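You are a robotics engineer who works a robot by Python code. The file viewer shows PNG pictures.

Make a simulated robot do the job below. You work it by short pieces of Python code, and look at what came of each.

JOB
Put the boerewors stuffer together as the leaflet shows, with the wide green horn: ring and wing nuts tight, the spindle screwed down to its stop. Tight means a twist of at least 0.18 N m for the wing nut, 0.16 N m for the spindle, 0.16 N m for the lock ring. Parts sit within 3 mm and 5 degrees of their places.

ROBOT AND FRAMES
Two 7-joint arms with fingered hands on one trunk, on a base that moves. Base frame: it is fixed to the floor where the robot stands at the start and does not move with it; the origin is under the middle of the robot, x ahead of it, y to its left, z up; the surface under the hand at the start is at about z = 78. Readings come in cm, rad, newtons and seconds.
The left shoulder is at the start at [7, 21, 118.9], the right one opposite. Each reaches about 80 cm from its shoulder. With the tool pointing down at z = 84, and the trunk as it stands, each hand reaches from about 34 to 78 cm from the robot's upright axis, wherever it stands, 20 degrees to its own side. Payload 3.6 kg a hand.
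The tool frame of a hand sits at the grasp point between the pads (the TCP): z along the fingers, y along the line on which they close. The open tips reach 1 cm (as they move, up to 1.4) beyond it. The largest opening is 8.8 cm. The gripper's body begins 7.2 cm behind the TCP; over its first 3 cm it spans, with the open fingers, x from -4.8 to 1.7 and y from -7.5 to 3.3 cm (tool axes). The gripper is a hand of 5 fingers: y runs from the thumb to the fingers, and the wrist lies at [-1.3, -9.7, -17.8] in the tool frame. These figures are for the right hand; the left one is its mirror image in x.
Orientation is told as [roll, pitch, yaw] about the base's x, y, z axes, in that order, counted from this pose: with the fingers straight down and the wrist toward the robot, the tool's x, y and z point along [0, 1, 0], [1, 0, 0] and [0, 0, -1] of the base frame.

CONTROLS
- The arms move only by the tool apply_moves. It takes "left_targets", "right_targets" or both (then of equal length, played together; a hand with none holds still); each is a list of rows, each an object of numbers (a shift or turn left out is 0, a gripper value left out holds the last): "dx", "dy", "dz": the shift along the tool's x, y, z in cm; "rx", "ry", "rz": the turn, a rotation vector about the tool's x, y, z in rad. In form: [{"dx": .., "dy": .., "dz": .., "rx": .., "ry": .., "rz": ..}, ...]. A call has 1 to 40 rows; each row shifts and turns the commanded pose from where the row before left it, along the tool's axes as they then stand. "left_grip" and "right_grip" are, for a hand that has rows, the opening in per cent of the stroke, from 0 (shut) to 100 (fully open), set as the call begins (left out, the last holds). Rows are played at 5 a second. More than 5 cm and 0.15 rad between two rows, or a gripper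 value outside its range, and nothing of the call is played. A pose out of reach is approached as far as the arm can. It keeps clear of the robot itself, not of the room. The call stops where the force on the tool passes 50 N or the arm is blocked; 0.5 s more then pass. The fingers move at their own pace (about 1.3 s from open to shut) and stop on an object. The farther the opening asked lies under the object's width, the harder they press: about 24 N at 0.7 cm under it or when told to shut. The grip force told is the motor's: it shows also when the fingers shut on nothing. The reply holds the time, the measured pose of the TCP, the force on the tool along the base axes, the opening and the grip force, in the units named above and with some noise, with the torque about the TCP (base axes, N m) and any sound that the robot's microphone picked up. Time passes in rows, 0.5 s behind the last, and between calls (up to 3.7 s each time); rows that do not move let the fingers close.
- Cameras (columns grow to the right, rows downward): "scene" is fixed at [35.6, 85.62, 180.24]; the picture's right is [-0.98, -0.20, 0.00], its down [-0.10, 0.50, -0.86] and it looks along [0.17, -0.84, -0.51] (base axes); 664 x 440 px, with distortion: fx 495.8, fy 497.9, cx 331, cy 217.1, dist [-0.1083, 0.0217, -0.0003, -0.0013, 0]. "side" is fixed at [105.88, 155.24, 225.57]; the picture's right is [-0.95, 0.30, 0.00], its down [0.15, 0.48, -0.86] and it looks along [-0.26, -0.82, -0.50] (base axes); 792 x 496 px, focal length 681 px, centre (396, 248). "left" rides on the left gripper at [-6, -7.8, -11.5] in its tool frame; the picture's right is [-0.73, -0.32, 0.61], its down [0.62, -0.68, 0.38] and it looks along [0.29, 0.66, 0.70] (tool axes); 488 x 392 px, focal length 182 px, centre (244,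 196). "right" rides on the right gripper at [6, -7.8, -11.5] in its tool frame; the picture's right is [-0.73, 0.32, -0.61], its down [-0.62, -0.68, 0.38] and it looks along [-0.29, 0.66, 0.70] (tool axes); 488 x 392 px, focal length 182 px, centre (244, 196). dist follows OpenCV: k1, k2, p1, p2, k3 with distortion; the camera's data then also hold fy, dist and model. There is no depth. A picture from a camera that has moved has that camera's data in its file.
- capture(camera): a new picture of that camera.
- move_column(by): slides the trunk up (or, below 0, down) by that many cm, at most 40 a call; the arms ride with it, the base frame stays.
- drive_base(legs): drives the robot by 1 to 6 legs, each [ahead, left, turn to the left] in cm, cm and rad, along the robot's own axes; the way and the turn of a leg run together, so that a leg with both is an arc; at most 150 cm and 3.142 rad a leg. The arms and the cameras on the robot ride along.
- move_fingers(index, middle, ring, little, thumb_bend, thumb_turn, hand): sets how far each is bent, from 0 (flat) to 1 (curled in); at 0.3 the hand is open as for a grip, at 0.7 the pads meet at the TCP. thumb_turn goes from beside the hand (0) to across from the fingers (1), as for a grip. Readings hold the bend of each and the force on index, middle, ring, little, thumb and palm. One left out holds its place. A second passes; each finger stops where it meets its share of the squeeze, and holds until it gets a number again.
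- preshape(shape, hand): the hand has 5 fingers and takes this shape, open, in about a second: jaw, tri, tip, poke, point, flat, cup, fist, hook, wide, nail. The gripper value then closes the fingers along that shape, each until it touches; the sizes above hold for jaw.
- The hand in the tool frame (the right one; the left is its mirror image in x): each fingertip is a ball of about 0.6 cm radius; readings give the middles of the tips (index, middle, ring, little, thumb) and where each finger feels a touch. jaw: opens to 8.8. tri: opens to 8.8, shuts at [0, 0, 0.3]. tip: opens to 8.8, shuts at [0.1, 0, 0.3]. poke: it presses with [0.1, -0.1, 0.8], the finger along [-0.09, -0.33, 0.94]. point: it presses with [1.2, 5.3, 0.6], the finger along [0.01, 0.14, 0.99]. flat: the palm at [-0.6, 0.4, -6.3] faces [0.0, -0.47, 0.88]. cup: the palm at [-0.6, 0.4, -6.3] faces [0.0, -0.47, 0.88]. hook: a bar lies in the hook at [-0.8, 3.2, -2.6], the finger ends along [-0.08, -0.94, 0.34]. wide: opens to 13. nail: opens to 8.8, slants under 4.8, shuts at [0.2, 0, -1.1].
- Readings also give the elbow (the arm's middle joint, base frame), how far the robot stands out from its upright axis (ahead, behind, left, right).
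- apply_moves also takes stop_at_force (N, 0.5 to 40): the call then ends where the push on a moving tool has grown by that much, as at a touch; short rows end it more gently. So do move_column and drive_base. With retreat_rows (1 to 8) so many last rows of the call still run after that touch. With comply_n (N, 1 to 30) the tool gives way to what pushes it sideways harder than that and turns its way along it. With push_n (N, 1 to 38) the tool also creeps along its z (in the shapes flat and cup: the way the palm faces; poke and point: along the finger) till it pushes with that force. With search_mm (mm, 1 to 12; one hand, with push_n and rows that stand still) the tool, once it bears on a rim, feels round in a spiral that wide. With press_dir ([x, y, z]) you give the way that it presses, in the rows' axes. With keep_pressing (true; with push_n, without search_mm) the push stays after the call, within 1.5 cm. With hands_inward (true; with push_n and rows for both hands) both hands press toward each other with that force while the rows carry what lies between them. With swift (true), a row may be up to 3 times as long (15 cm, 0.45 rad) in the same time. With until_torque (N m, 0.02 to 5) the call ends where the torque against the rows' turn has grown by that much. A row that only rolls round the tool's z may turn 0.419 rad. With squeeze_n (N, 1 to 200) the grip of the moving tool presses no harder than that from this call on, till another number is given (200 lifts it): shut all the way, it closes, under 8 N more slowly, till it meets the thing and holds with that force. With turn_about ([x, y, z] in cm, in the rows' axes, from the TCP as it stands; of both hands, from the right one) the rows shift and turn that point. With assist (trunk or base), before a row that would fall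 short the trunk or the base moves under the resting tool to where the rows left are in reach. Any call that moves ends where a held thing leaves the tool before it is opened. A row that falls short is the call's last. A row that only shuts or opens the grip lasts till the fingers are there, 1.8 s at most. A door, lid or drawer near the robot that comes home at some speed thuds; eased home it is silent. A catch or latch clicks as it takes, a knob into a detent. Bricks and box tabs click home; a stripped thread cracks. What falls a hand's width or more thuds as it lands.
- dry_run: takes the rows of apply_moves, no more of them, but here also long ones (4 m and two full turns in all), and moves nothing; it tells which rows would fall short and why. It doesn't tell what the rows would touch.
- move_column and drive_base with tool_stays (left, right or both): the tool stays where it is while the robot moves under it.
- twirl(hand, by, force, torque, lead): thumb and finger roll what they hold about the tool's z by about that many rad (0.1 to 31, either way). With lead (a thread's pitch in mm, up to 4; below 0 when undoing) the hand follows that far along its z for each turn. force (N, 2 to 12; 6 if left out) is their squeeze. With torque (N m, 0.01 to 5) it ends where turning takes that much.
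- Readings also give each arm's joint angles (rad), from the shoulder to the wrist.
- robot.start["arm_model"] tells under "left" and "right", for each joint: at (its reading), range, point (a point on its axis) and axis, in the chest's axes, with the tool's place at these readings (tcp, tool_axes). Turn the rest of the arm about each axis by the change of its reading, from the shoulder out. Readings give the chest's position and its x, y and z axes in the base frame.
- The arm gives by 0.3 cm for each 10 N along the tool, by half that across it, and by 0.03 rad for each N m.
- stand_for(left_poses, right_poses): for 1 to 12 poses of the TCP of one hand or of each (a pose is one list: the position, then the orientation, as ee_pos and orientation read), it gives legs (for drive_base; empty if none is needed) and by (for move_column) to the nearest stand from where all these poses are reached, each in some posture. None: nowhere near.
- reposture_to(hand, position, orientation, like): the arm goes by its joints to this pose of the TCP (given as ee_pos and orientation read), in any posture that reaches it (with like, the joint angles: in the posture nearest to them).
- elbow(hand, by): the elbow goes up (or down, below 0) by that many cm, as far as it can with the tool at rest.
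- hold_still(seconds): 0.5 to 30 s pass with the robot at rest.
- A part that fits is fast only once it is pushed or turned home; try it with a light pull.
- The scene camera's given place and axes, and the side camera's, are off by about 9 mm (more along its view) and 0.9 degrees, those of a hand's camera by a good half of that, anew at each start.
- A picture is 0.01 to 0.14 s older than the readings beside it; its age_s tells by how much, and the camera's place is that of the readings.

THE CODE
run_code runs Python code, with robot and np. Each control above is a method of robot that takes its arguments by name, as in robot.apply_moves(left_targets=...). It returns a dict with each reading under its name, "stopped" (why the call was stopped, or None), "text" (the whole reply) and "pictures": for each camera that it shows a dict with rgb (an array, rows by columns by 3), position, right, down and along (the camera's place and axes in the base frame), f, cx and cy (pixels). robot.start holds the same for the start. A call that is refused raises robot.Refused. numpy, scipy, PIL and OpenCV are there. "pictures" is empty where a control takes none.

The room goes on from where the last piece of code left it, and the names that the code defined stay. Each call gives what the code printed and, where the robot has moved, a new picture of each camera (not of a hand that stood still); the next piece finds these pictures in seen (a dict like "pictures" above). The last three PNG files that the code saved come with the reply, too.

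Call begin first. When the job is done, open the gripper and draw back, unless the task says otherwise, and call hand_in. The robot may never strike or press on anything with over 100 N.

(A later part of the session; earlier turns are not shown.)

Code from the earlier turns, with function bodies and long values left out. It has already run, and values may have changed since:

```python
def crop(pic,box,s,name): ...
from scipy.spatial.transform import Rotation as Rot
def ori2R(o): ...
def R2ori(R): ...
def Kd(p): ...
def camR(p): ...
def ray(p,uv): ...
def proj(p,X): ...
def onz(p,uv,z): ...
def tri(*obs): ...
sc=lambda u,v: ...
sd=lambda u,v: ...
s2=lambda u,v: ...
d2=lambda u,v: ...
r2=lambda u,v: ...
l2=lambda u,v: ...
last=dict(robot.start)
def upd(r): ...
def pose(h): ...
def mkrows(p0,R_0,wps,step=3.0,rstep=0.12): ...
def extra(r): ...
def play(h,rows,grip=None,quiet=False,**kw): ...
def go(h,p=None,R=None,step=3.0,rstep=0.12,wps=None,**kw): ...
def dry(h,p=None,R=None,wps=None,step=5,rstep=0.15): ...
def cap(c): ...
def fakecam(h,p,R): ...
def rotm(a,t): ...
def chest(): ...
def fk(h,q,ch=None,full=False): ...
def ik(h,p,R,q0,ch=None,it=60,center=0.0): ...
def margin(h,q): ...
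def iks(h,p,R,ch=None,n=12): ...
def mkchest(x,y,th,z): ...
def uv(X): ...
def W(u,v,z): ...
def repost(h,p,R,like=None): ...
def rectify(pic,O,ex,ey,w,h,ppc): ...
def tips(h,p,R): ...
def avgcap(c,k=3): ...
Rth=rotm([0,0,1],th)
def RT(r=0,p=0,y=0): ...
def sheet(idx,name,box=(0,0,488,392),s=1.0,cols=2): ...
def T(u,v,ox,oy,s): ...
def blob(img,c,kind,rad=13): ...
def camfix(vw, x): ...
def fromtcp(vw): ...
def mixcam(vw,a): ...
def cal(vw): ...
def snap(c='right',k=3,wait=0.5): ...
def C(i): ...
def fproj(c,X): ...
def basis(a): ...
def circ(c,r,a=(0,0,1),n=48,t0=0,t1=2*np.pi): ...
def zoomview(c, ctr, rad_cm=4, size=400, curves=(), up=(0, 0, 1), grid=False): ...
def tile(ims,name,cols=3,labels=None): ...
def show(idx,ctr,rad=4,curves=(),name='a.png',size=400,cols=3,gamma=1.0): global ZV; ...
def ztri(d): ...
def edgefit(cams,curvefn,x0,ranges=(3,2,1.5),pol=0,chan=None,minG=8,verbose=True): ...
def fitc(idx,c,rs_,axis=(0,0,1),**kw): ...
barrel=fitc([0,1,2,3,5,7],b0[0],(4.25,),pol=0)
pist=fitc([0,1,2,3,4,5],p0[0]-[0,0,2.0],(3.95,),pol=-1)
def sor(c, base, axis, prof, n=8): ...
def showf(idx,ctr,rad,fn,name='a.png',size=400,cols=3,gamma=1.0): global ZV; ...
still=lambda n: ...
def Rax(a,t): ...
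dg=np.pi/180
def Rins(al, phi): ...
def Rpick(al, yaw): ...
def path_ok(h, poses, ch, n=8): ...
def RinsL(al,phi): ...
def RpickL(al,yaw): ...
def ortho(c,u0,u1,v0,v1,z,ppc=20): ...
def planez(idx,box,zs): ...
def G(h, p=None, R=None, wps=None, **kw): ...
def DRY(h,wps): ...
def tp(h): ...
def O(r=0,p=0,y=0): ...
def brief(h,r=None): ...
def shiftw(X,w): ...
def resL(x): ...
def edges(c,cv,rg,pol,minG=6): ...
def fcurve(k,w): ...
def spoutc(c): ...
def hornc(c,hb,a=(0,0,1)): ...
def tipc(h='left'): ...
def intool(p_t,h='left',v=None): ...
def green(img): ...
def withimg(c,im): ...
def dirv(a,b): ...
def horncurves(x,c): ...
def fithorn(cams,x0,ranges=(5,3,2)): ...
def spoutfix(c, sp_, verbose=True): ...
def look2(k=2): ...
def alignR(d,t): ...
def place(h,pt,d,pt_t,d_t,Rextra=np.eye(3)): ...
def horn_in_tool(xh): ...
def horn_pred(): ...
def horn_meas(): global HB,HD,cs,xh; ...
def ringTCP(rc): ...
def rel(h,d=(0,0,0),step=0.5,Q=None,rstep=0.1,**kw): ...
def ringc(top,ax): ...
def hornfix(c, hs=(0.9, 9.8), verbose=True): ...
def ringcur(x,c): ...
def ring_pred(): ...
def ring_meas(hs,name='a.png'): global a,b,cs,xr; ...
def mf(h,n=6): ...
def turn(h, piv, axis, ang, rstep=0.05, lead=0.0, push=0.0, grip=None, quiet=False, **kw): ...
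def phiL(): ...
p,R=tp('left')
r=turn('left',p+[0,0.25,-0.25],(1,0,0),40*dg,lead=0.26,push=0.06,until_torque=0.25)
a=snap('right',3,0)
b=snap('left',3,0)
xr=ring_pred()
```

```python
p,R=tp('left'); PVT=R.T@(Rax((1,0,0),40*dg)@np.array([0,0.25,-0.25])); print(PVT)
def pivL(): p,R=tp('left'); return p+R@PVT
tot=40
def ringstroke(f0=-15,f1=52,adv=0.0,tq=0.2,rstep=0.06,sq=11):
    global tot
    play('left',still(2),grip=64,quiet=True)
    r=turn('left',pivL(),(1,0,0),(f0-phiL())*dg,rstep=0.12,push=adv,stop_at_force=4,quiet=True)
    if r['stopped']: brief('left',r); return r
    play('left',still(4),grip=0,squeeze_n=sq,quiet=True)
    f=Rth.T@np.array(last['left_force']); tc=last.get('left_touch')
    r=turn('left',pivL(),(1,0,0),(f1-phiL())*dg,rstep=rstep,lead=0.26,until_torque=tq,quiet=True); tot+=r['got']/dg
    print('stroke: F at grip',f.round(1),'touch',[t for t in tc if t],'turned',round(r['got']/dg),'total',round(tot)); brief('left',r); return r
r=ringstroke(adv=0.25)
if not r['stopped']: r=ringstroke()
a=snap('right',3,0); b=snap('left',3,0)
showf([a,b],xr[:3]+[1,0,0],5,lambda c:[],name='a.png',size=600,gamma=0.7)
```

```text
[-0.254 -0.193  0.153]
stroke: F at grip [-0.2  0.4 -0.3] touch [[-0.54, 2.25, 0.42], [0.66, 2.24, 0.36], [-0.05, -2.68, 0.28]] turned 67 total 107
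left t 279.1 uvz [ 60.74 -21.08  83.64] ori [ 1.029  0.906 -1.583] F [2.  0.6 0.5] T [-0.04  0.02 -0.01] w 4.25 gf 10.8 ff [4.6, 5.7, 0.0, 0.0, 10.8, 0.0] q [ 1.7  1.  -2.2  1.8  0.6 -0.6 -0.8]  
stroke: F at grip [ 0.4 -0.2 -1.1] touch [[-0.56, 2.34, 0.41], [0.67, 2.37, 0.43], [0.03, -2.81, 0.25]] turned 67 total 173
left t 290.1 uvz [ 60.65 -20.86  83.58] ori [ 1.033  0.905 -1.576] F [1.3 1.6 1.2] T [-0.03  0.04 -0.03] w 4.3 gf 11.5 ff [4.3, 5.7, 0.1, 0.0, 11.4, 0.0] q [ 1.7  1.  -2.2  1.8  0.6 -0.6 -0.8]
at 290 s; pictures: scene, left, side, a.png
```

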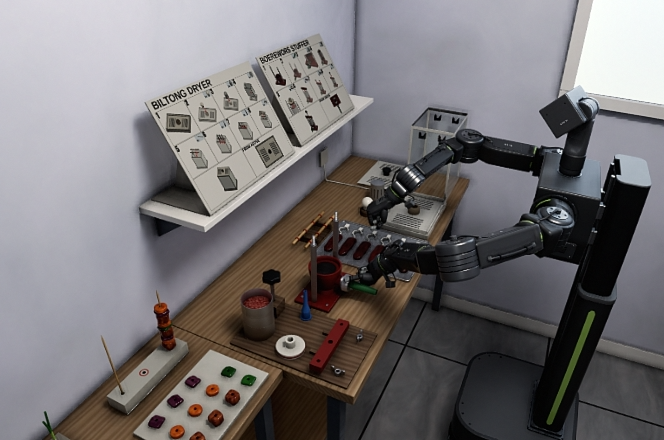

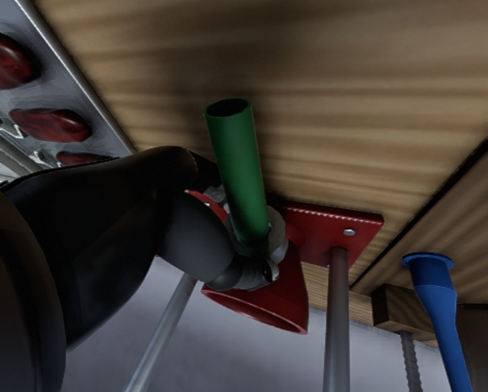

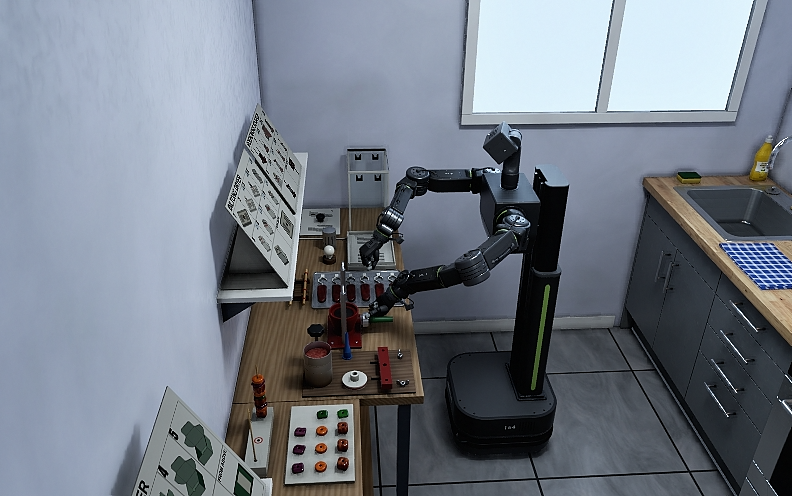

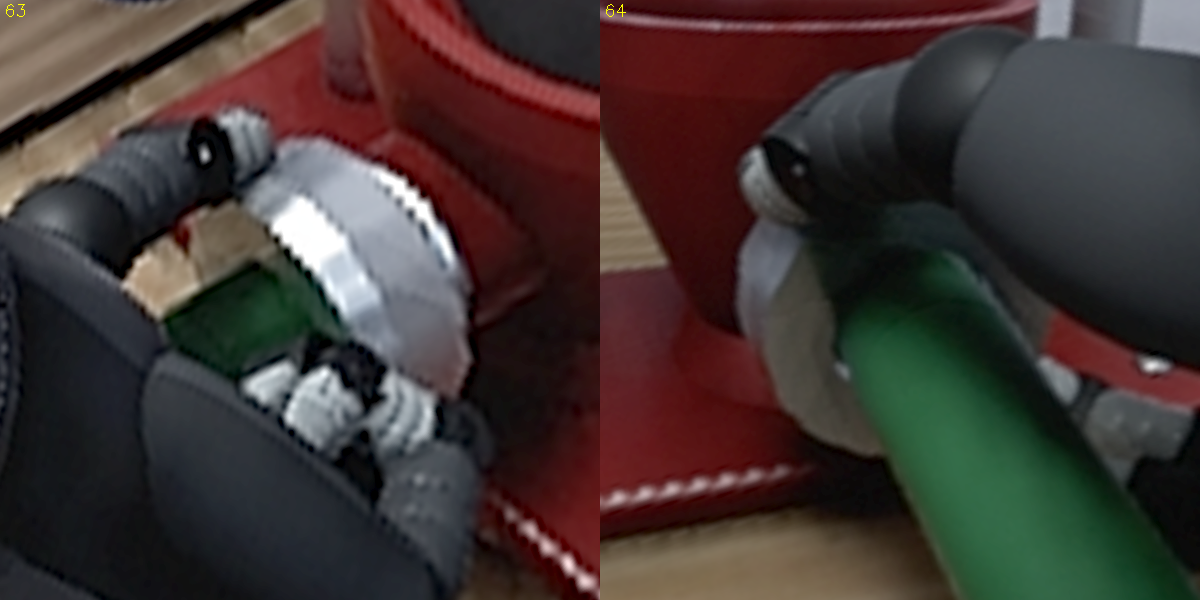

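```python
for k in range(6):
    r=ringstroke(adv=0.03)
    if r['stopped']: break
extra(r)
a=snap('right',3,0); b=snap('left',3,0)
showf([a,b],xr[:3]+[1,0,0],5,lambda c:[],name='a.png',size=600,gamma=0.7)
```

```text
stroke: F at grip [-1.3  0.8 -0.7] touch [[-0.7, 2.39, 0.36], [0.78, 2.3, 0.35], [0.0, -2.61, 0.21]] turned 67 total 240
left t 301.0 uvz [ 60.7  -20.96  83.51] ori [ 1.037  0.904 -1.578] F [-1.1  1.8  1.8] T [-0.01 -0.01 -0.01] w 4.28 gf 10.9 ff [4.4, 4.9, 0.1, 0.0, 11.8, 0.1] q [ 1.7  1.  -2.3  1.8  0.5 -0.6 -0.8]  
stroke: F at grip [-0.2 -0.1  0.2] touch [[-0.54, 2.34, 0.47], [0.61, 2.35, 0.38], [0.03, -2.6, 0.29]] turned 67 total 307
left t 311.7 uvz [ 60.8  -21.11  83.55] ori [ 1.039  0.905 -1.573] F [-1.   0.5  1.9] T [-0.01  0.04 -0.02] w 4.26 gf 10.3 ff [5.8, 4.7, 0.0, 0.0, 11.3, 0.1] q [ 1.7  1.  -2.2  1.8  0.6 -0.6 -0.8]  
stroke: F at grip [-0.6 -1.6  0.6] touch [[-0.6, 2.1, 0.36], [0.57, 2.34, 0.4], [0.06, -2.7, 0.27]] turned 67 total 374
left t 322.5 uvz [ 60.8  -20.87  83.57] ori [ 1.037  0.904 -1.577] F [-2.7  0.4  0.7] T [-0.01  0.03 -0.02] w 4.14 gf 11.1 ff [5.7, 5.5, 0.1, 0.0, 10.7, 0.0] q [ 1.7  1.  -2.3  1.8  0.6 -0.6 -0.8]  
stroke: F at grip [-0.2  1.2  1. ] touch [[-0.52, 2.27, 0.44], [0.7, 2.18, 0.43], [-0.1, -2.75, 0.31]] turned 66 total 440
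left t 333.3 uvz [ 60.94 -21.12  83.57] ori [ 1.039  0.901 -1.58 ] F [-0.1  0.4  1.5] T [-0.05 -0.   -0.03] w 4.18 gf 11.8 ff [5.0, 5.7, 0.0, 0.1, 10.4, 0.0] q [ 1.8  0.9 -2.3  1.8  0.5 -0.6 -0.8]  
stroke: F at grip [-1.4  1.1  0.5] touch [[-0.6, 2.38, 0.45], [0.71, 2.3, 0.36], [-0.01, -2.65, 0.3]] turned 67 total 507
left t 344.0 uvz [ 60.76 -20.89  83.59] ori [ 1.045  0.903 -1.581] F [-0.6  0.5  2.5] T [-0.04  0.    0.04] w 4.23 gf 10.6 ff [4.4, 4.5, 0.0, 0.0, 10.3, 0.1] q [ 1.8  1.  -2.3  1.8  0.6 -0.6 -0.8]  
stroke: F at grip [-0.8  1.1 -0.2] touch [[-0.6, 2.42, 0.49], [0.71, 2.32, 0.31], [0.04, -2.67, 0.32]] turned 66 total 573
left t 354.6 uvz [ 60.99 -20.97  83.63] ori [ 1.054  0.904 -1.561] F [-1.8  3.7 -1. ] T [-0.02 -0.05  0.03] w 4.28 gf 10.8 ff [3.8, 4.9, 0.0, 0.1, 10.9, 0.0] q [ 1.7  1.  -2.2  1.8  0.6 -0.7 -0.8]  
   > left joints allow a turn about the tool's z of: [1.571, -4.712]
at 355 s; pictures: scene, side, a.png
```

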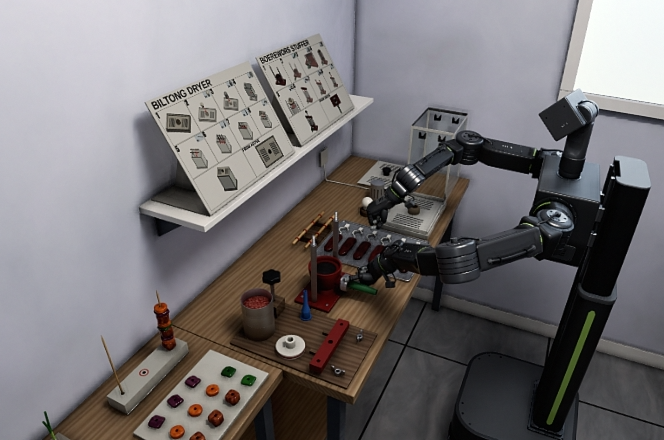

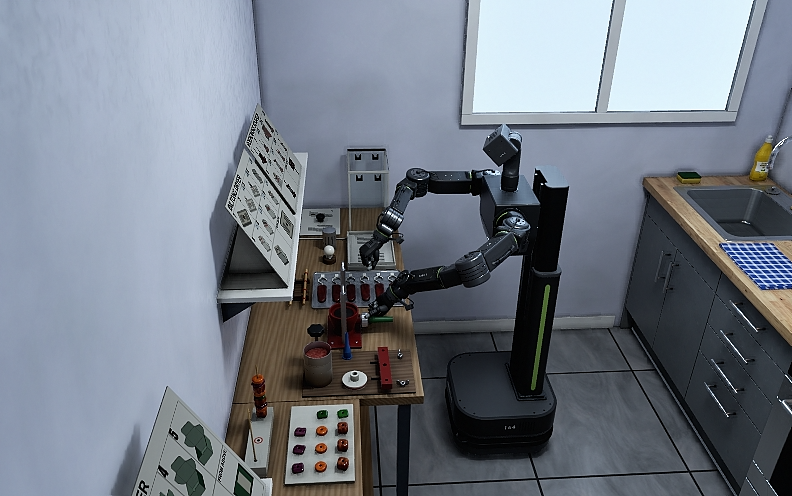

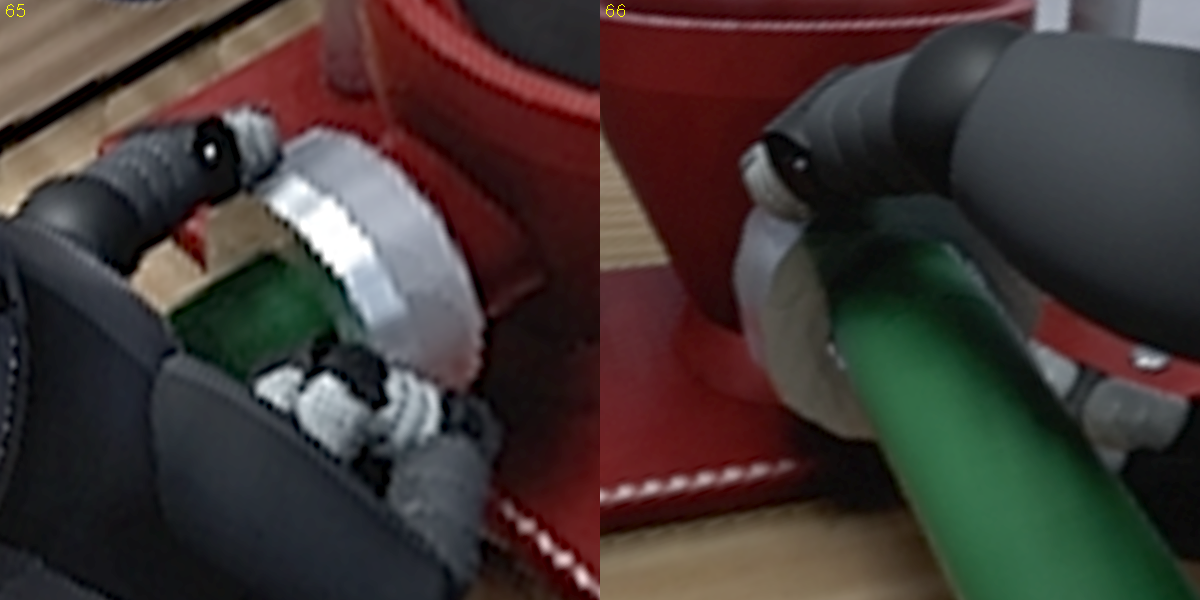

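```python
play('left',still(2),grip=64,quiet=True)
rel('left',(0.2,0.1,0.0),quiet=True)
for k in range(4):
    r=ringstroke(adv=0.03,rstep=0.035,tq=0.2)
    if r['stopped']: break
extra(r)
def mT(h,n=6):
    Ts=[];Fs=[]
    for i in range(n):
        upd(robot.hold_still(seconds=0.5)); Ts.append(Rth.T@last[h+'_wrist_torque']); Fs.append(Rth.T@last[h+'_force'])
    print('T',np.array(Ts).round(2).tolist(),'mean',np.mean(Ts,0).round(3),'F',np.mean(Fs,0).round(2)); return np.mean(Ts,0),np.mean(Fs,0)
mT('left',4)
a=snap('right',3,0); b=snap('left',3,0)
showf([a,b],xr[:3]+[1,0,0],5,lambda c:[],name='a.png',size=600,gamma=0.7)
```

```text
stroke: F at grip [0.8 0.9 0. ] touch [[-0.62, 2.42, 0.38], [0.64, 2.42, 0.36], [0.0, -2.57, 0.23]] turned 67 total 640
left t 369.3 uvz [ 61.13 -20.97  83.54] ori [ 1.048  0.906 -1.578] F [ 0.4 -0.7  2.6] T [-0.03  0.05  0.  ] w 4.34 gf 11.2 ff [4.9, 4.4, 0.0, 0.1, 11.6, 0.1] q [ 1.8  0.9 -2.4  1.8  0.5 -0.6 -0.7]  
stroke: F at grip [-0.5 -1.5  1.6] touch [[-0.54, 2.35, 0.39], [0.57, 2.42, 0.44], [-0.01, -2.49, 0.3]] turned 67 total 707
left t 382.6 uvz [ 61.19 -20.85  83.48] ori [ 1.047  0.911 -1.579] F [ 0.9 -2.4  4.5] T [-0.06  0.03 -0.06] w 4.3 gf 11.0 ff [5.1, 5.0, 0.1, 0.0, 11.2, 0.0] q [ 1.8  0.9 -2.3  1.8  0.6 -0.6 -0.8]  
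stroke: F at grip [-0.3  0.9  0.2] touch [[-0.56, 2.36, 0.39], [0.79, 2.42, 0.4], [0.02, -2.57, 0.31]] turned 14 total 721
left t 392.8 uvz [ 61.22 -20.68  83.78] ori [ 1.054 -0.025 -1.573] F [ 0.6 -0.6  1.8] T [-0.12 -0.02 -0.04] w 4.36 gf 11.1 ff [5.4, 6.6, 0.0, 0.0, 9.7, 0.0] q [ 1.6  1.1 -2.2  1.6  0.7  0.3 -0.4] STOP stopped in row 8 (left hand): the torque grew by the amount asked; the commanded pose is now the measured one
   > left joints allow a turn about the tool's z of: [0.524, -3.84]
   > stopped in row 8 (left hand): the torque grew by the amount asked; the commanded pose is now the measured one
T [[-0.14, -0.03, -0.05], [-0.16, 0.02, -0.04], [-0.17, 0.01, -0.01], [-0.19, 0.03, -0.01]] mean [-0.164  0.007 -0.027] F [ 1.05 -0.65  1.23]
at 395 s; pictures: scene, left, side, a.png
```

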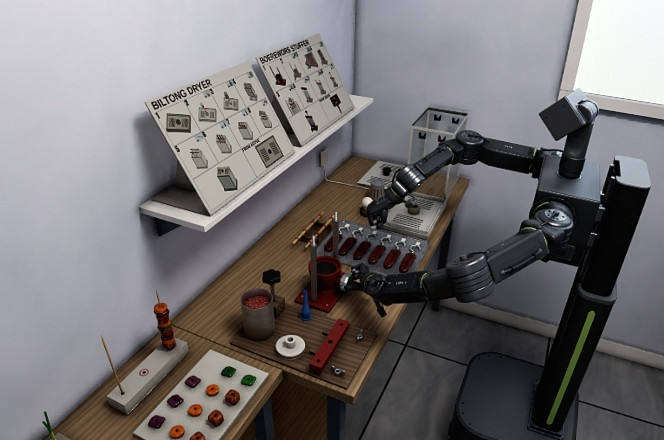

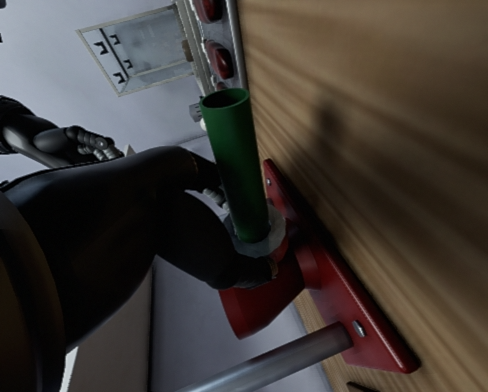

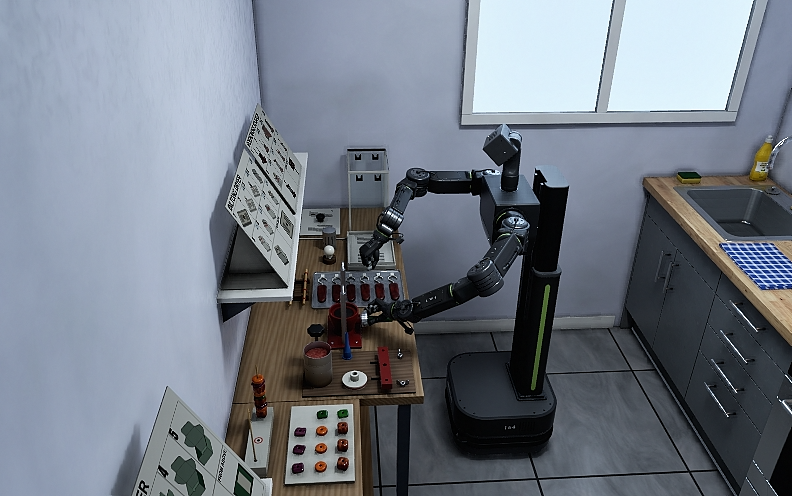

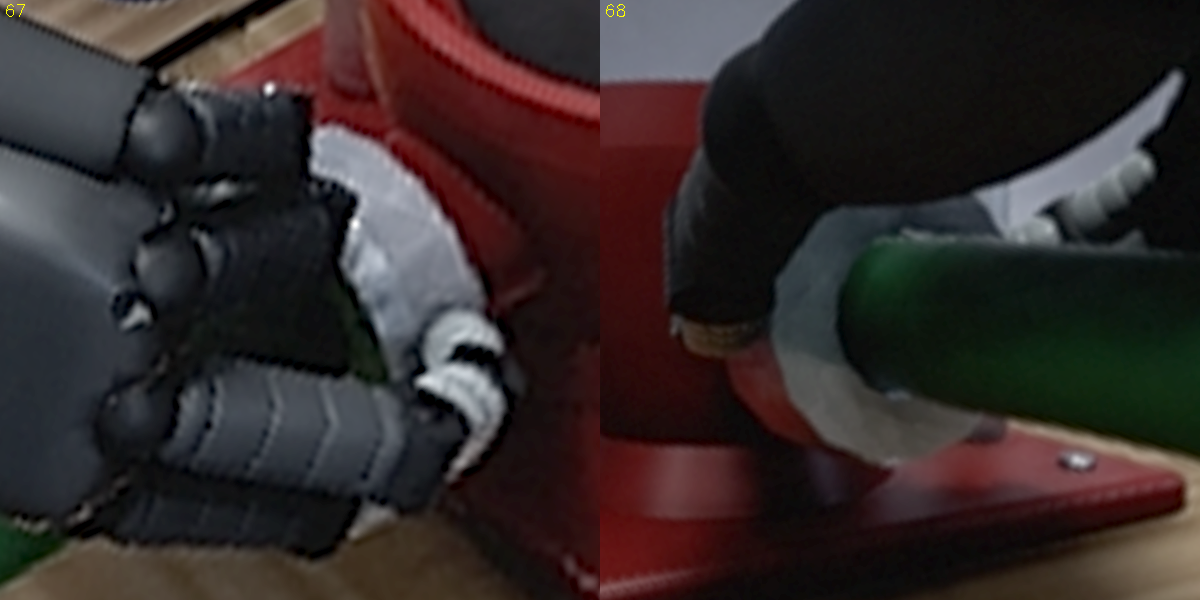

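```python
play('left',still(2),grip=0,squeeze_n=15,quiet=True)
for k in range(12):
    r=turn('left',pivL(),(1,0,0),0.022,rstep=0.011,quiet=True); extra(r) if 'sound' in r['text'] else None
    t0=(Rth.T@last['left_wrist_torque'])[0]; upd(robot.hold_still(seconds=0.5)); t1=(Rth.T@last['left_wrist_torque'])[0]
    print(round(phiL(),1),round(t0,3),round(t1,3),(Rth.T@last['left_force']).round(1),last['left_finger forces'])
    if -(t0+t1)/2>0.265: break
mT('left',4); print(last['left_touch'])
a=snap('right',3,0); b=snap('left',3,0)
showf([a,b],xr[:3]+[1,0,0],5,lambda c:[],name='a.png',size=600,gamma=0.7)
```

```text
-0.5 -0.265 -0.24 [1.8 1.1 1.3] [6.0, 7.9, 0.0, 0.1, 13.8, 0.1]
0.8 -0.218 -0.226 [3.4 0.9 1.1] [5.7, 7.8, 0.0, 0.0, 13.9, 0.0]
2.0 -0.24 -0.238 [2.7 1.8 0.8] [6.3, 8.3, 0.1, 0.0, 14.4, 0.0]
3.4 -0.226 -0.223 [ 2.1 -0.1  1.1] [6.7, 8.6, 0.1, 0.1, 13.5, 0.0]
4.5 -0.272 -0.258 [0.4 1.5 3.9] [6.3, 8.9, 0.1, 0.1, 14.6, 0.1]
6.0 -0.265 -0.265 [0.  1.6 3.6] [6.5, 8.9, 0.0, 0.0, 14.5, 0.0]
7.2 -0.274 -0.298 [-0.1 -1.8  1.4] [7.0, 9.2, 0.0, 0.0, 12.9, 0.0]
T [[-0.3, -0.01, -0.04], [-0.31, -0.02, -0.02], [-0.26, 0.03, -0.03], [-0.29, -0.02, -0.05]] mean [-0.292 -0.005 -0.035] F [ 0.25 -1.35  0.62]
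[[-0.6, 2.32, 0.42], [0.69, 2.4, 0.41], None, None, [-0.09, -2.54, 0.31]]
at 407 s; pictures: scene, left, side, a.png
```

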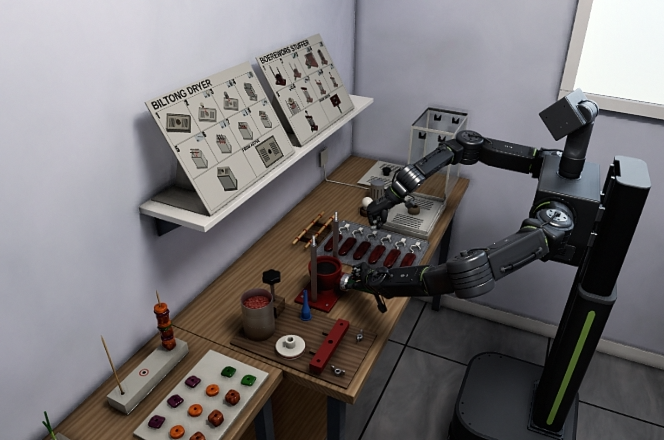

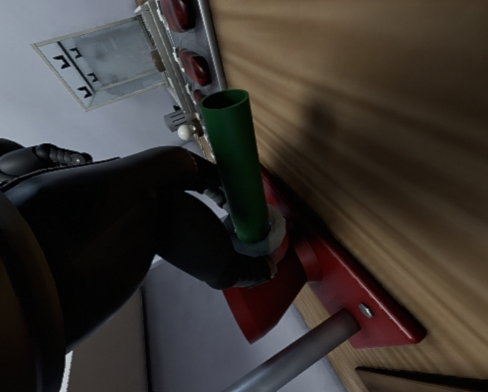

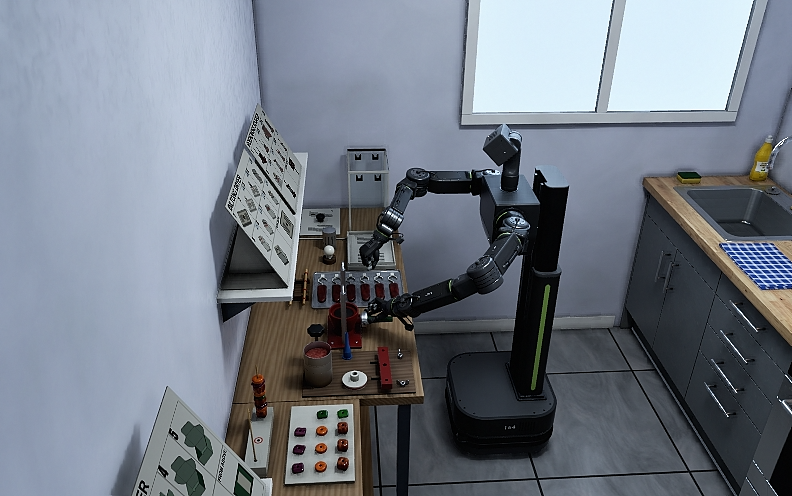

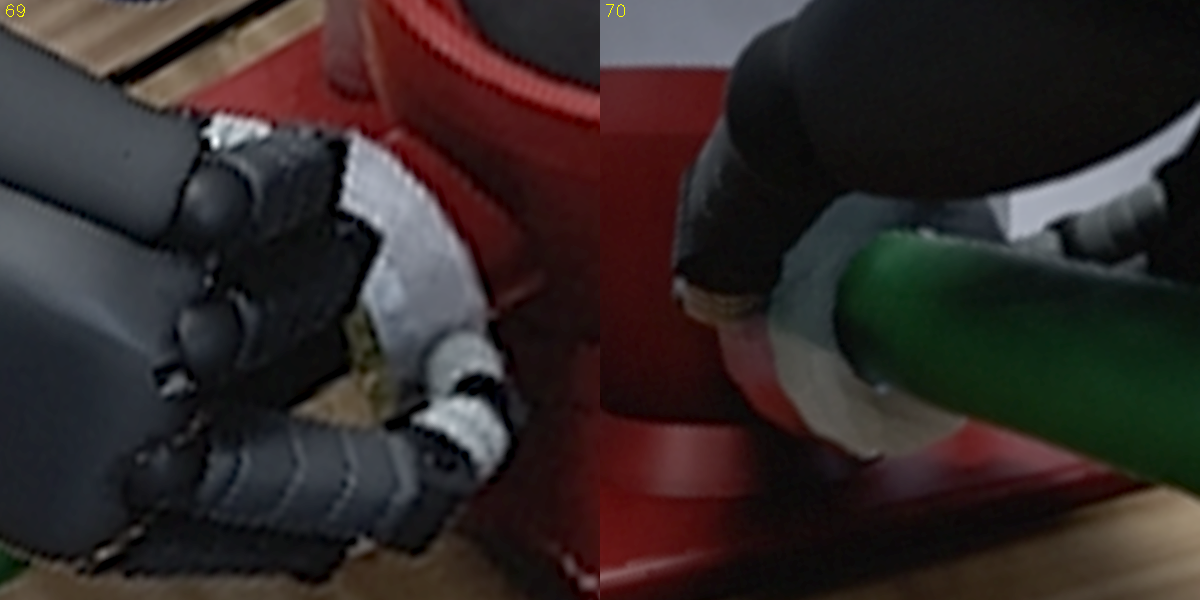

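```python
turn('left',pivL(),(1,0,0),-0.02,rstep=0.02,quiet=True)
play('left',still(3),grip=70,quiet=True)
p,R=tp('left')
G('left',wps=[(p+[-2,0,2],None),(p+[-5,1,9],None)],step=0.8,stop_at_force=4)
G('left',(52,-16,97),RinsL(60*dg,50*dg))
a=snap('right',3); b=snap('left',3,0)
xr=np.array([60.82,-20.645,83.57,0,0])
showf([hornfix(C(a),(2,9.8)),C(b)],xr[:3]+[-2,0,0],7,lambda c:ringcur(xr,c)[:2],name='a.png',size=600,gamma=0.7)
```

```text
left t 414.5 uvz [ 56.15 -19.81  92.79] ori [ 1.056  0.109 -1.571] F [0.3 0.8 0. ] T [-0.02  0.04 -0.02] w 6.4 gf 0.0 ff [0.1, 0.0, 0.0, 0.0, 0.0, 0.1] q [ 2.2  1.3 -2.6  1.9 -0.5  0.2  0.7]  
   > left joints allow a turn about the tool's z of: [2.618, -0.175]
left t 416.7 uvz [ 51.98 -15.83  97.02] ori [ 0.527  0.875 -1.574] F [ 0.5  0.2 -0.1] T [ 0.   -0.02 -0.01] w 6.4 gf 0.1 ff [0.0, 0.1, 0.0, 0.1, 0.0, 0.1] q [ 2.1  1.1 -2.2  2.  -1.8  1.2  2.1]  
   > left joints allow a turn about the tool's z of: [0.873, -0.873]
  fit [-0.303  0.039] n 60 mad px 0.3
at 417 s; pictures: scene, left, side, a.png
```

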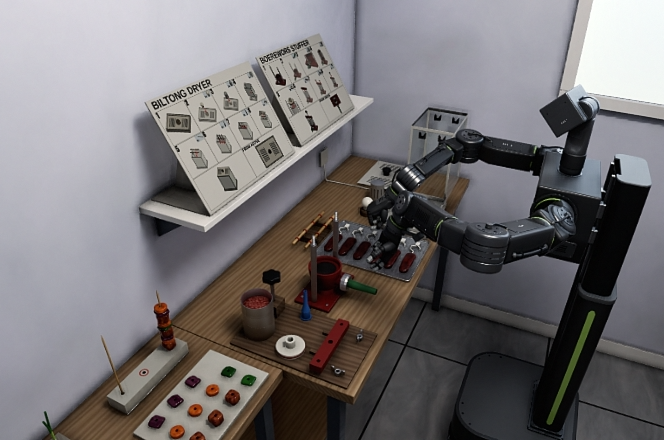

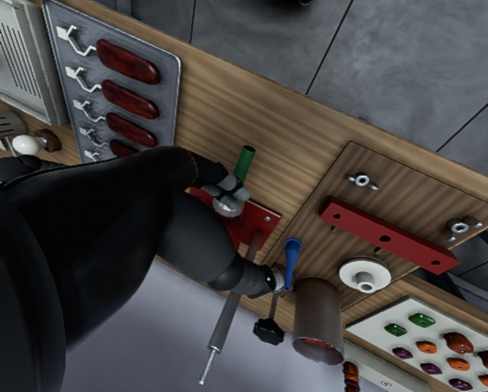

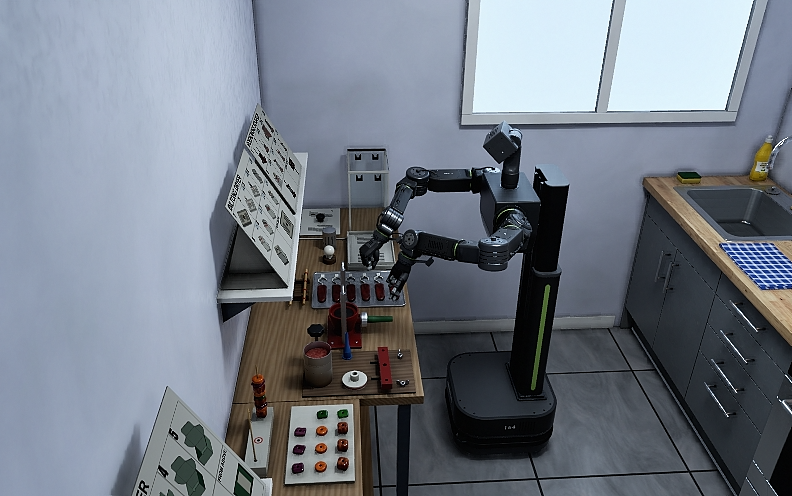

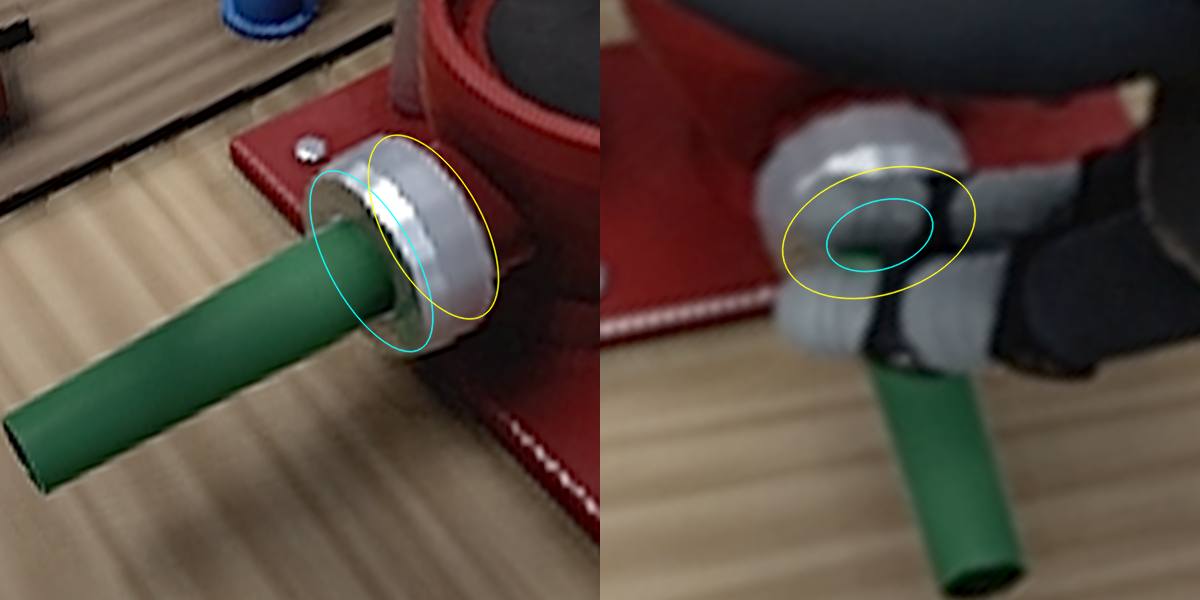

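```python
G('right',(52,-58,98),O(0,0.1,0.1))
r=upd(robot.move_column(by=12)); print(r['stopped'],uv(r['chest position']))
G('left',(51,-16,112),None)
repost('left',W(52,-18,113),RT(0,0,0),[1.7,1.3,-1.6,2.0,1.2,-1.1,0.7])
r=upd(robot.drive_base(legs=[[0,24,0]])); print(r['stopped'],uv(r['chest position']))
r=upd(robot.drive_base(legs=[[10,0,0]])); print(r['stopped'],uv(r['chest position']),r['robot x, y, heading'])
brief('left');brief('right')
```

```text
right t 419.4 uvz [ 52.01 -57.96  98.01] ori [0.003 0.096 0.1  ] F [0.2 0.  0.4] T [0.01 0.01 0.06] w 0.0 gf 0.1 ff [0.1, 0.1, 0.1, 0.0, 0.1, 0.0] q [ 1.9  0.6 -1.9  2.   1.3 -1.2  1.4]  
   > right joints allow a turn about the tool's z of: [1.396, -1.92]
None [  1.443 -51.293 125.4  ]
left t 422.3 uvz [ 51.06 -15.92 111.94] ori [ 0.525  0.872 -1.573] F [-0.6  0.6  0. ] T [ 0.   -0.01  0.02] w 6.4 gf 0.1 ff [0.0, 0.1, 0.0, 0.1, 0.0, 0.1] q [ 2.2  1.2 -2.2  2.1 -1.8  1.3  2.1]  
   > left joints allow a turn about the tool's z of: [0.873, -0.873]
left t 425.8 uvz [ 51.98 -17.94 112.97] ori [ 0.001  0.001 -0.   ] F [ 0.2 -0.1  0.3] T [ 0.04 -0.   -0.03] w 6.4 gf 0.1 ff [0.1, 0.0, 0.0, 0.0, 0.1, 0.0] q [ 1.7  1.3 -1.5  2.   1.3 -1.2  0.7]  
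q [ 1.696  1.344 -1.527  2.011  1.253 -1.206  0.723]
None [  1.373 -27.152 125.24 ]
None [ 11.625 -27.247 125.25 ] [4.28, -29.41, -0.236]
left t 429.9 uvz [ 62.33   5.99 112.86] ori [ 0.001  0.003 -0.003] F [-0.1  0.9 -0.3] T [ 0.01 -0.01  0.  ] w 6.4 gf 0.1 ff [0.1, 0.0, 0.0, 0.0, 0.1, 0.1] q [ 1.7  1.3 -1.5  2.   1.3 -1.2  0.7]  
right t 429.9 uvz [ 62.41 -34.01 109.87] ori [0.002 0.102 0.098] F [0.1 0.2 0.2] T [0.02 0.   0.  ] w 0.0 gf 0.0 ff [0.1, 0.1, 0.1, 0.0, 0.0, 0.0] q [ 1.9  0.6 -1.9  2.   1.3 -1.2  1.4]
at 430 s; pictures: scene, right, left, side
```

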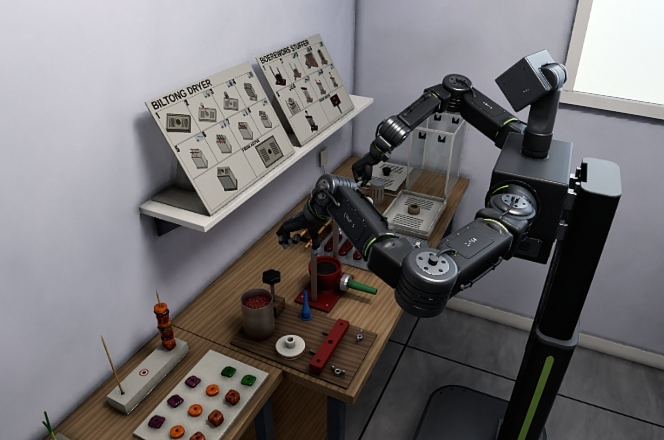

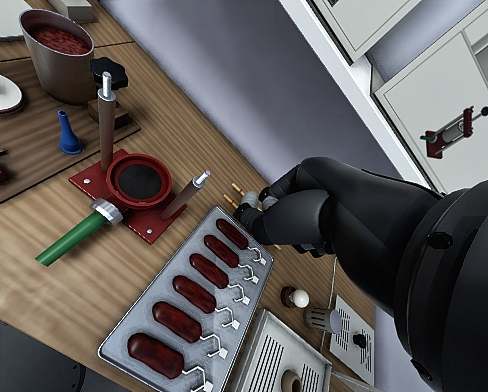

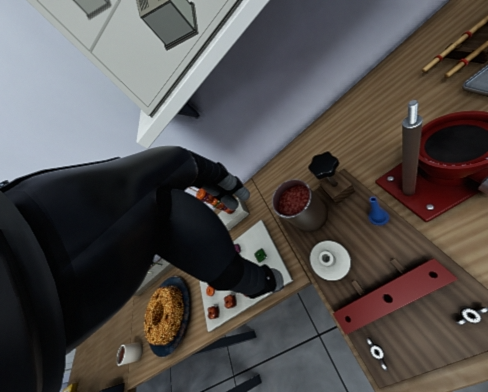

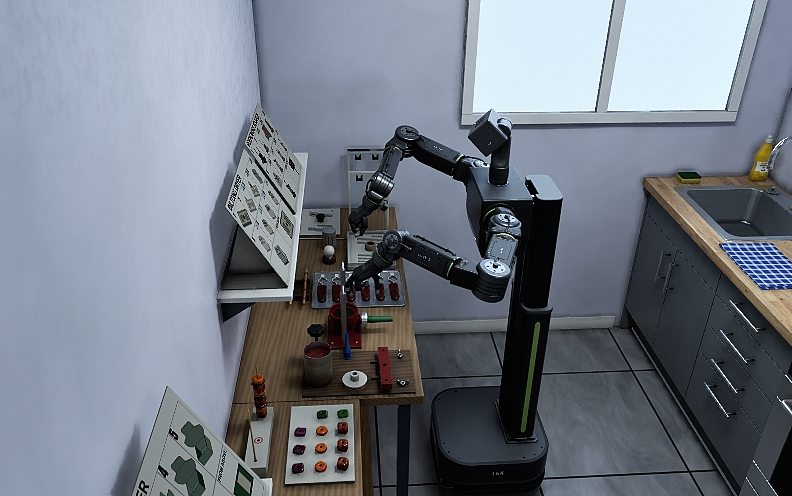

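```python
CMD={'left':None,'right':None}
def play(h,rows,grip=None,quiet=False,**kw):
    r=None
    if CMD[h] is None: CMD[h]=pose(h)
    for i in range(0,len(rows),40):
        a={h+'_targets':rows[i:i+40]}
        if grip is not None: a[h+'_grip']=grip
        r=upd(robot.apply_moves(**a,**kw))
        bad=r['stopped'] or 'out of reach' in r['text'] or any(k in kw for k in ('push_n','comply_n','search_mm','assist'))
        if bad or CMD[h] is None: CMD[h]=None
        else:
            p,R=CMD[h]; pv=np.array(kw.get('turn_about',(0,0,0)),float)
            for w in rows[i:i+40]:
                d=np.array([w.get(k,0) for k in ('dx','dy','dz')]); Q=Rot.from_rotvec([w.get(k,0) for k in ('rx','ry','rz')]).as_matrix()
                p=p+R@(d+pv-Q@pv); R=R@Q
            CMD[h]=(p,R)
            if np.linalg.norm(p-pose(h)[0])>0.7: print('cmd drift',p-pose(h)[0]); CMD[h]=None
        if r['stopped'] or 'out of reach' in r['text']: break
    if not quiet or r['stopped'] or 'out of reach' in r['text']: brief(h,r); extra(r)
    return r
def extra(r):
    known=('left_','right_','clock','trunk travel','robot x','stands out','chest ','left joints allow','right joints allow','stopped in row')
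    for l in r['text'].split('\n'):
        if not l.startswith(known): print('   >',l)
def cpose(h): return CMD[h] if CMD[h] is not None else pose(h)
def tc(h): p,R=cpose(h); return Rth.T@p,Rth.T@R
def G(h,p=None,R=None,wps=None,step=3.0,rstep=0.12,**kw):
    if wps is None: wps=[(p,R)]
    p0,R_0=cpose(h); w=[]; pp=p0
    for a,b in wps:
        pp=pp if a is None else Rth@np.array(a,float); w.append((pp,None if b is None else Rth@b))
    return play(h,mkrows(p0,R_0,w,step,rstep),**kw)
def rel(h,d=(0,0,0),step=0.5,Q=None,rstep=0.1,**kw):
    p,R=tc(h); return G(h,p+np.array(d,float),None if Q is None else Q@R,step=step,rstep=rstep,**kw)
def reset(): CMD['left']=None;CMD['right']=None
a=snap('right',3)
G('right',(66,-36,109),O(0,0.15,0.3)); a2=snap('right',3)
upd(robot.preshape(shape='wide',hand='left'))
G('left',(72,5,102),O(0,0,0),grip=88); b=snap('left',3)
show([6,7,26,53,a,a2],(68.9,-28.2,102),3,name='a.png')
show([0,2,6,7,13,b],(78.5,-5.3,91),5,name='b.png',gamma=0.6)
```

```text
right t 431.5 uvz [ 65.94 -36.1  109.03] ori [0.003 0.149 0.298] F [1.  0.2 0.4] T [-0.02  0.03  0.01] w 0.0 gf 0.1 ff [0.1, 0.0, 0.0, 0.1, 0.0, 0.0] q [ 1.9  0.6 -1.9  1.8  1.4 -1.1  0.9]  
left t 434.7 uvz [ 71.82   4.93 101.88] ori [0. 0. 0.] F [-0.7 -0.2 -0.7] T [-0.   -0.03 -0.01] w 11.38 gf 0.1 ff [0.0, 0.0, 0.0, 0.1, 0.1, 0.1] q [ 1.5  1.1 -1.6  1.6  1.1 -0.9  0.7]
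at 435 s; pictures: scene, right, left, side, a.png, b.png
```

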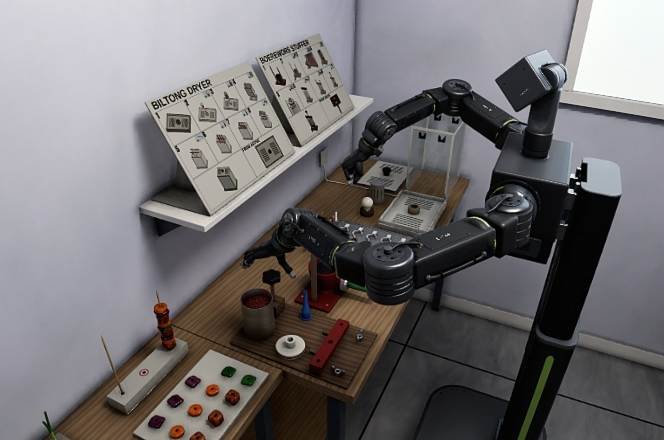

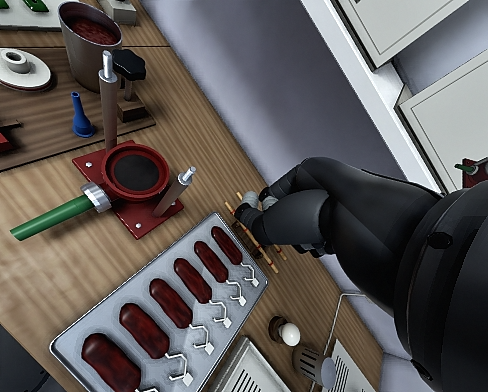

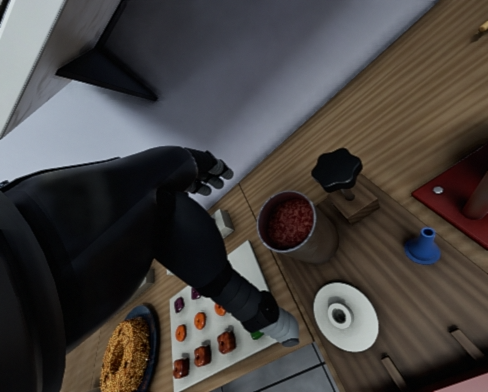

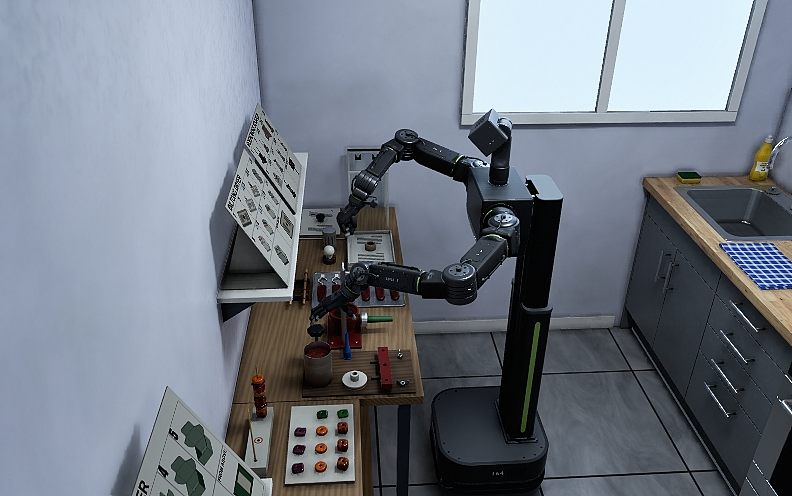

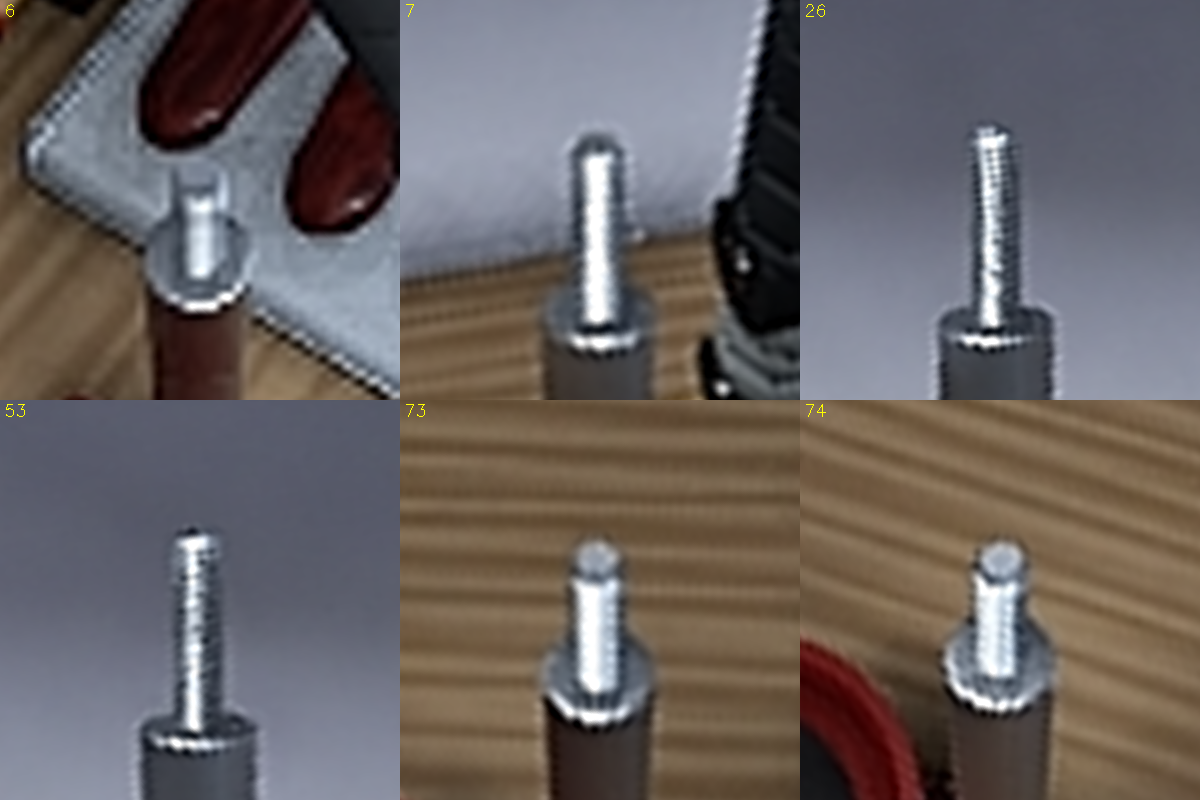

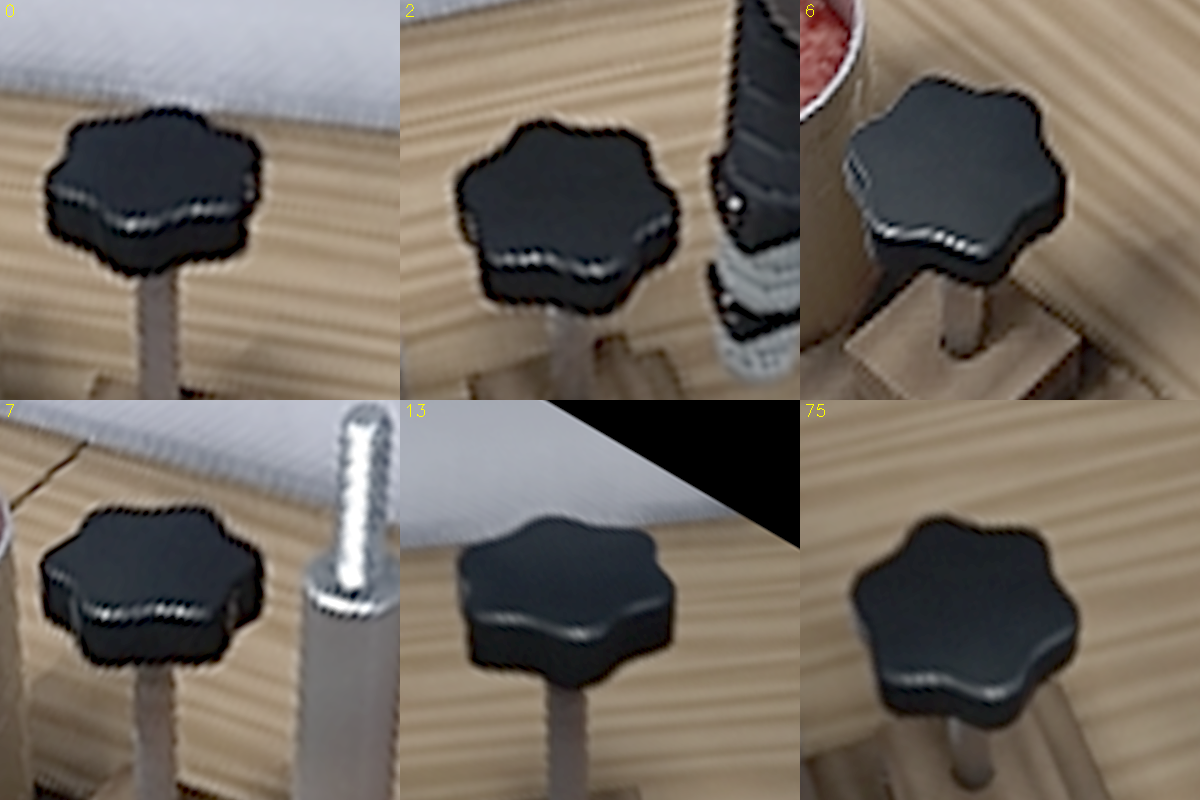

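```python
print('knob',ztri({0:(155,168),1:(567,197),2:(955,163),3:(152,563),4:(567,578),5:(965,607)}))
def fitxy(cams,c,rs_,**kw): return edgefit(cams,lambda x,cm:[circ([x[0],x[1],c[2]],r_) for r_ in rs_],c[:2],**kw)
fitxy([C(b)],pist[:3],(pist[3],),pol=-1); print(pist[:2])
bx=fitxy([C(b)],barrel[:3],(4.19,))
bc=np.r_[bx,90.75]
G('left',bc+[0,-0.4,4],O(0,0,0),step=2); b2=snap('left',3); print(last['left_fingertips'])
fitxy([C(b2)],barrel[:3],(4.19,))
showf([b,b2],bc,8,lambda c:[circ(bc,4.19),circ(bc,4.38)]+tipc(),name='a.png',size=600,gamma=0.6)
```

```text
knob (array([77.93 , -4.274, 92.13 ]), [0.06, 0.07, 0.07, 0.01, 0.1, 0.09])
  fit [65.777  7.271] n 48 mad px 0.24
[65.842  7.125]
  fit [77.339  4.894] n 47 mad px 0.25
left t 436.7 uvz [77.29  4.36 94.67] ori [ 0.     0.002 -0.   ] F [-0.1  0.2  0. ] T [-0.02  0.01 -0.03] w 11.39 gf 0.0 ff [0.1, 0.0, 0.0, 0.1, 0.0, 0.1] q [ 1.4  0.8 -1.7  1.2  1.1 -0.7  0.6]  
[[-0.6, 6.32, -0.63], [0.95, 6.27, -0.49], [2.37, 6.38, -0.75], [3.71, 5.96, -2.61], [0.07, -6.29, -0.6]]
  fit [77.284  4.936] n 39 mad px 0.01
at 437 s; pictures: scene, left, side, a.png
```

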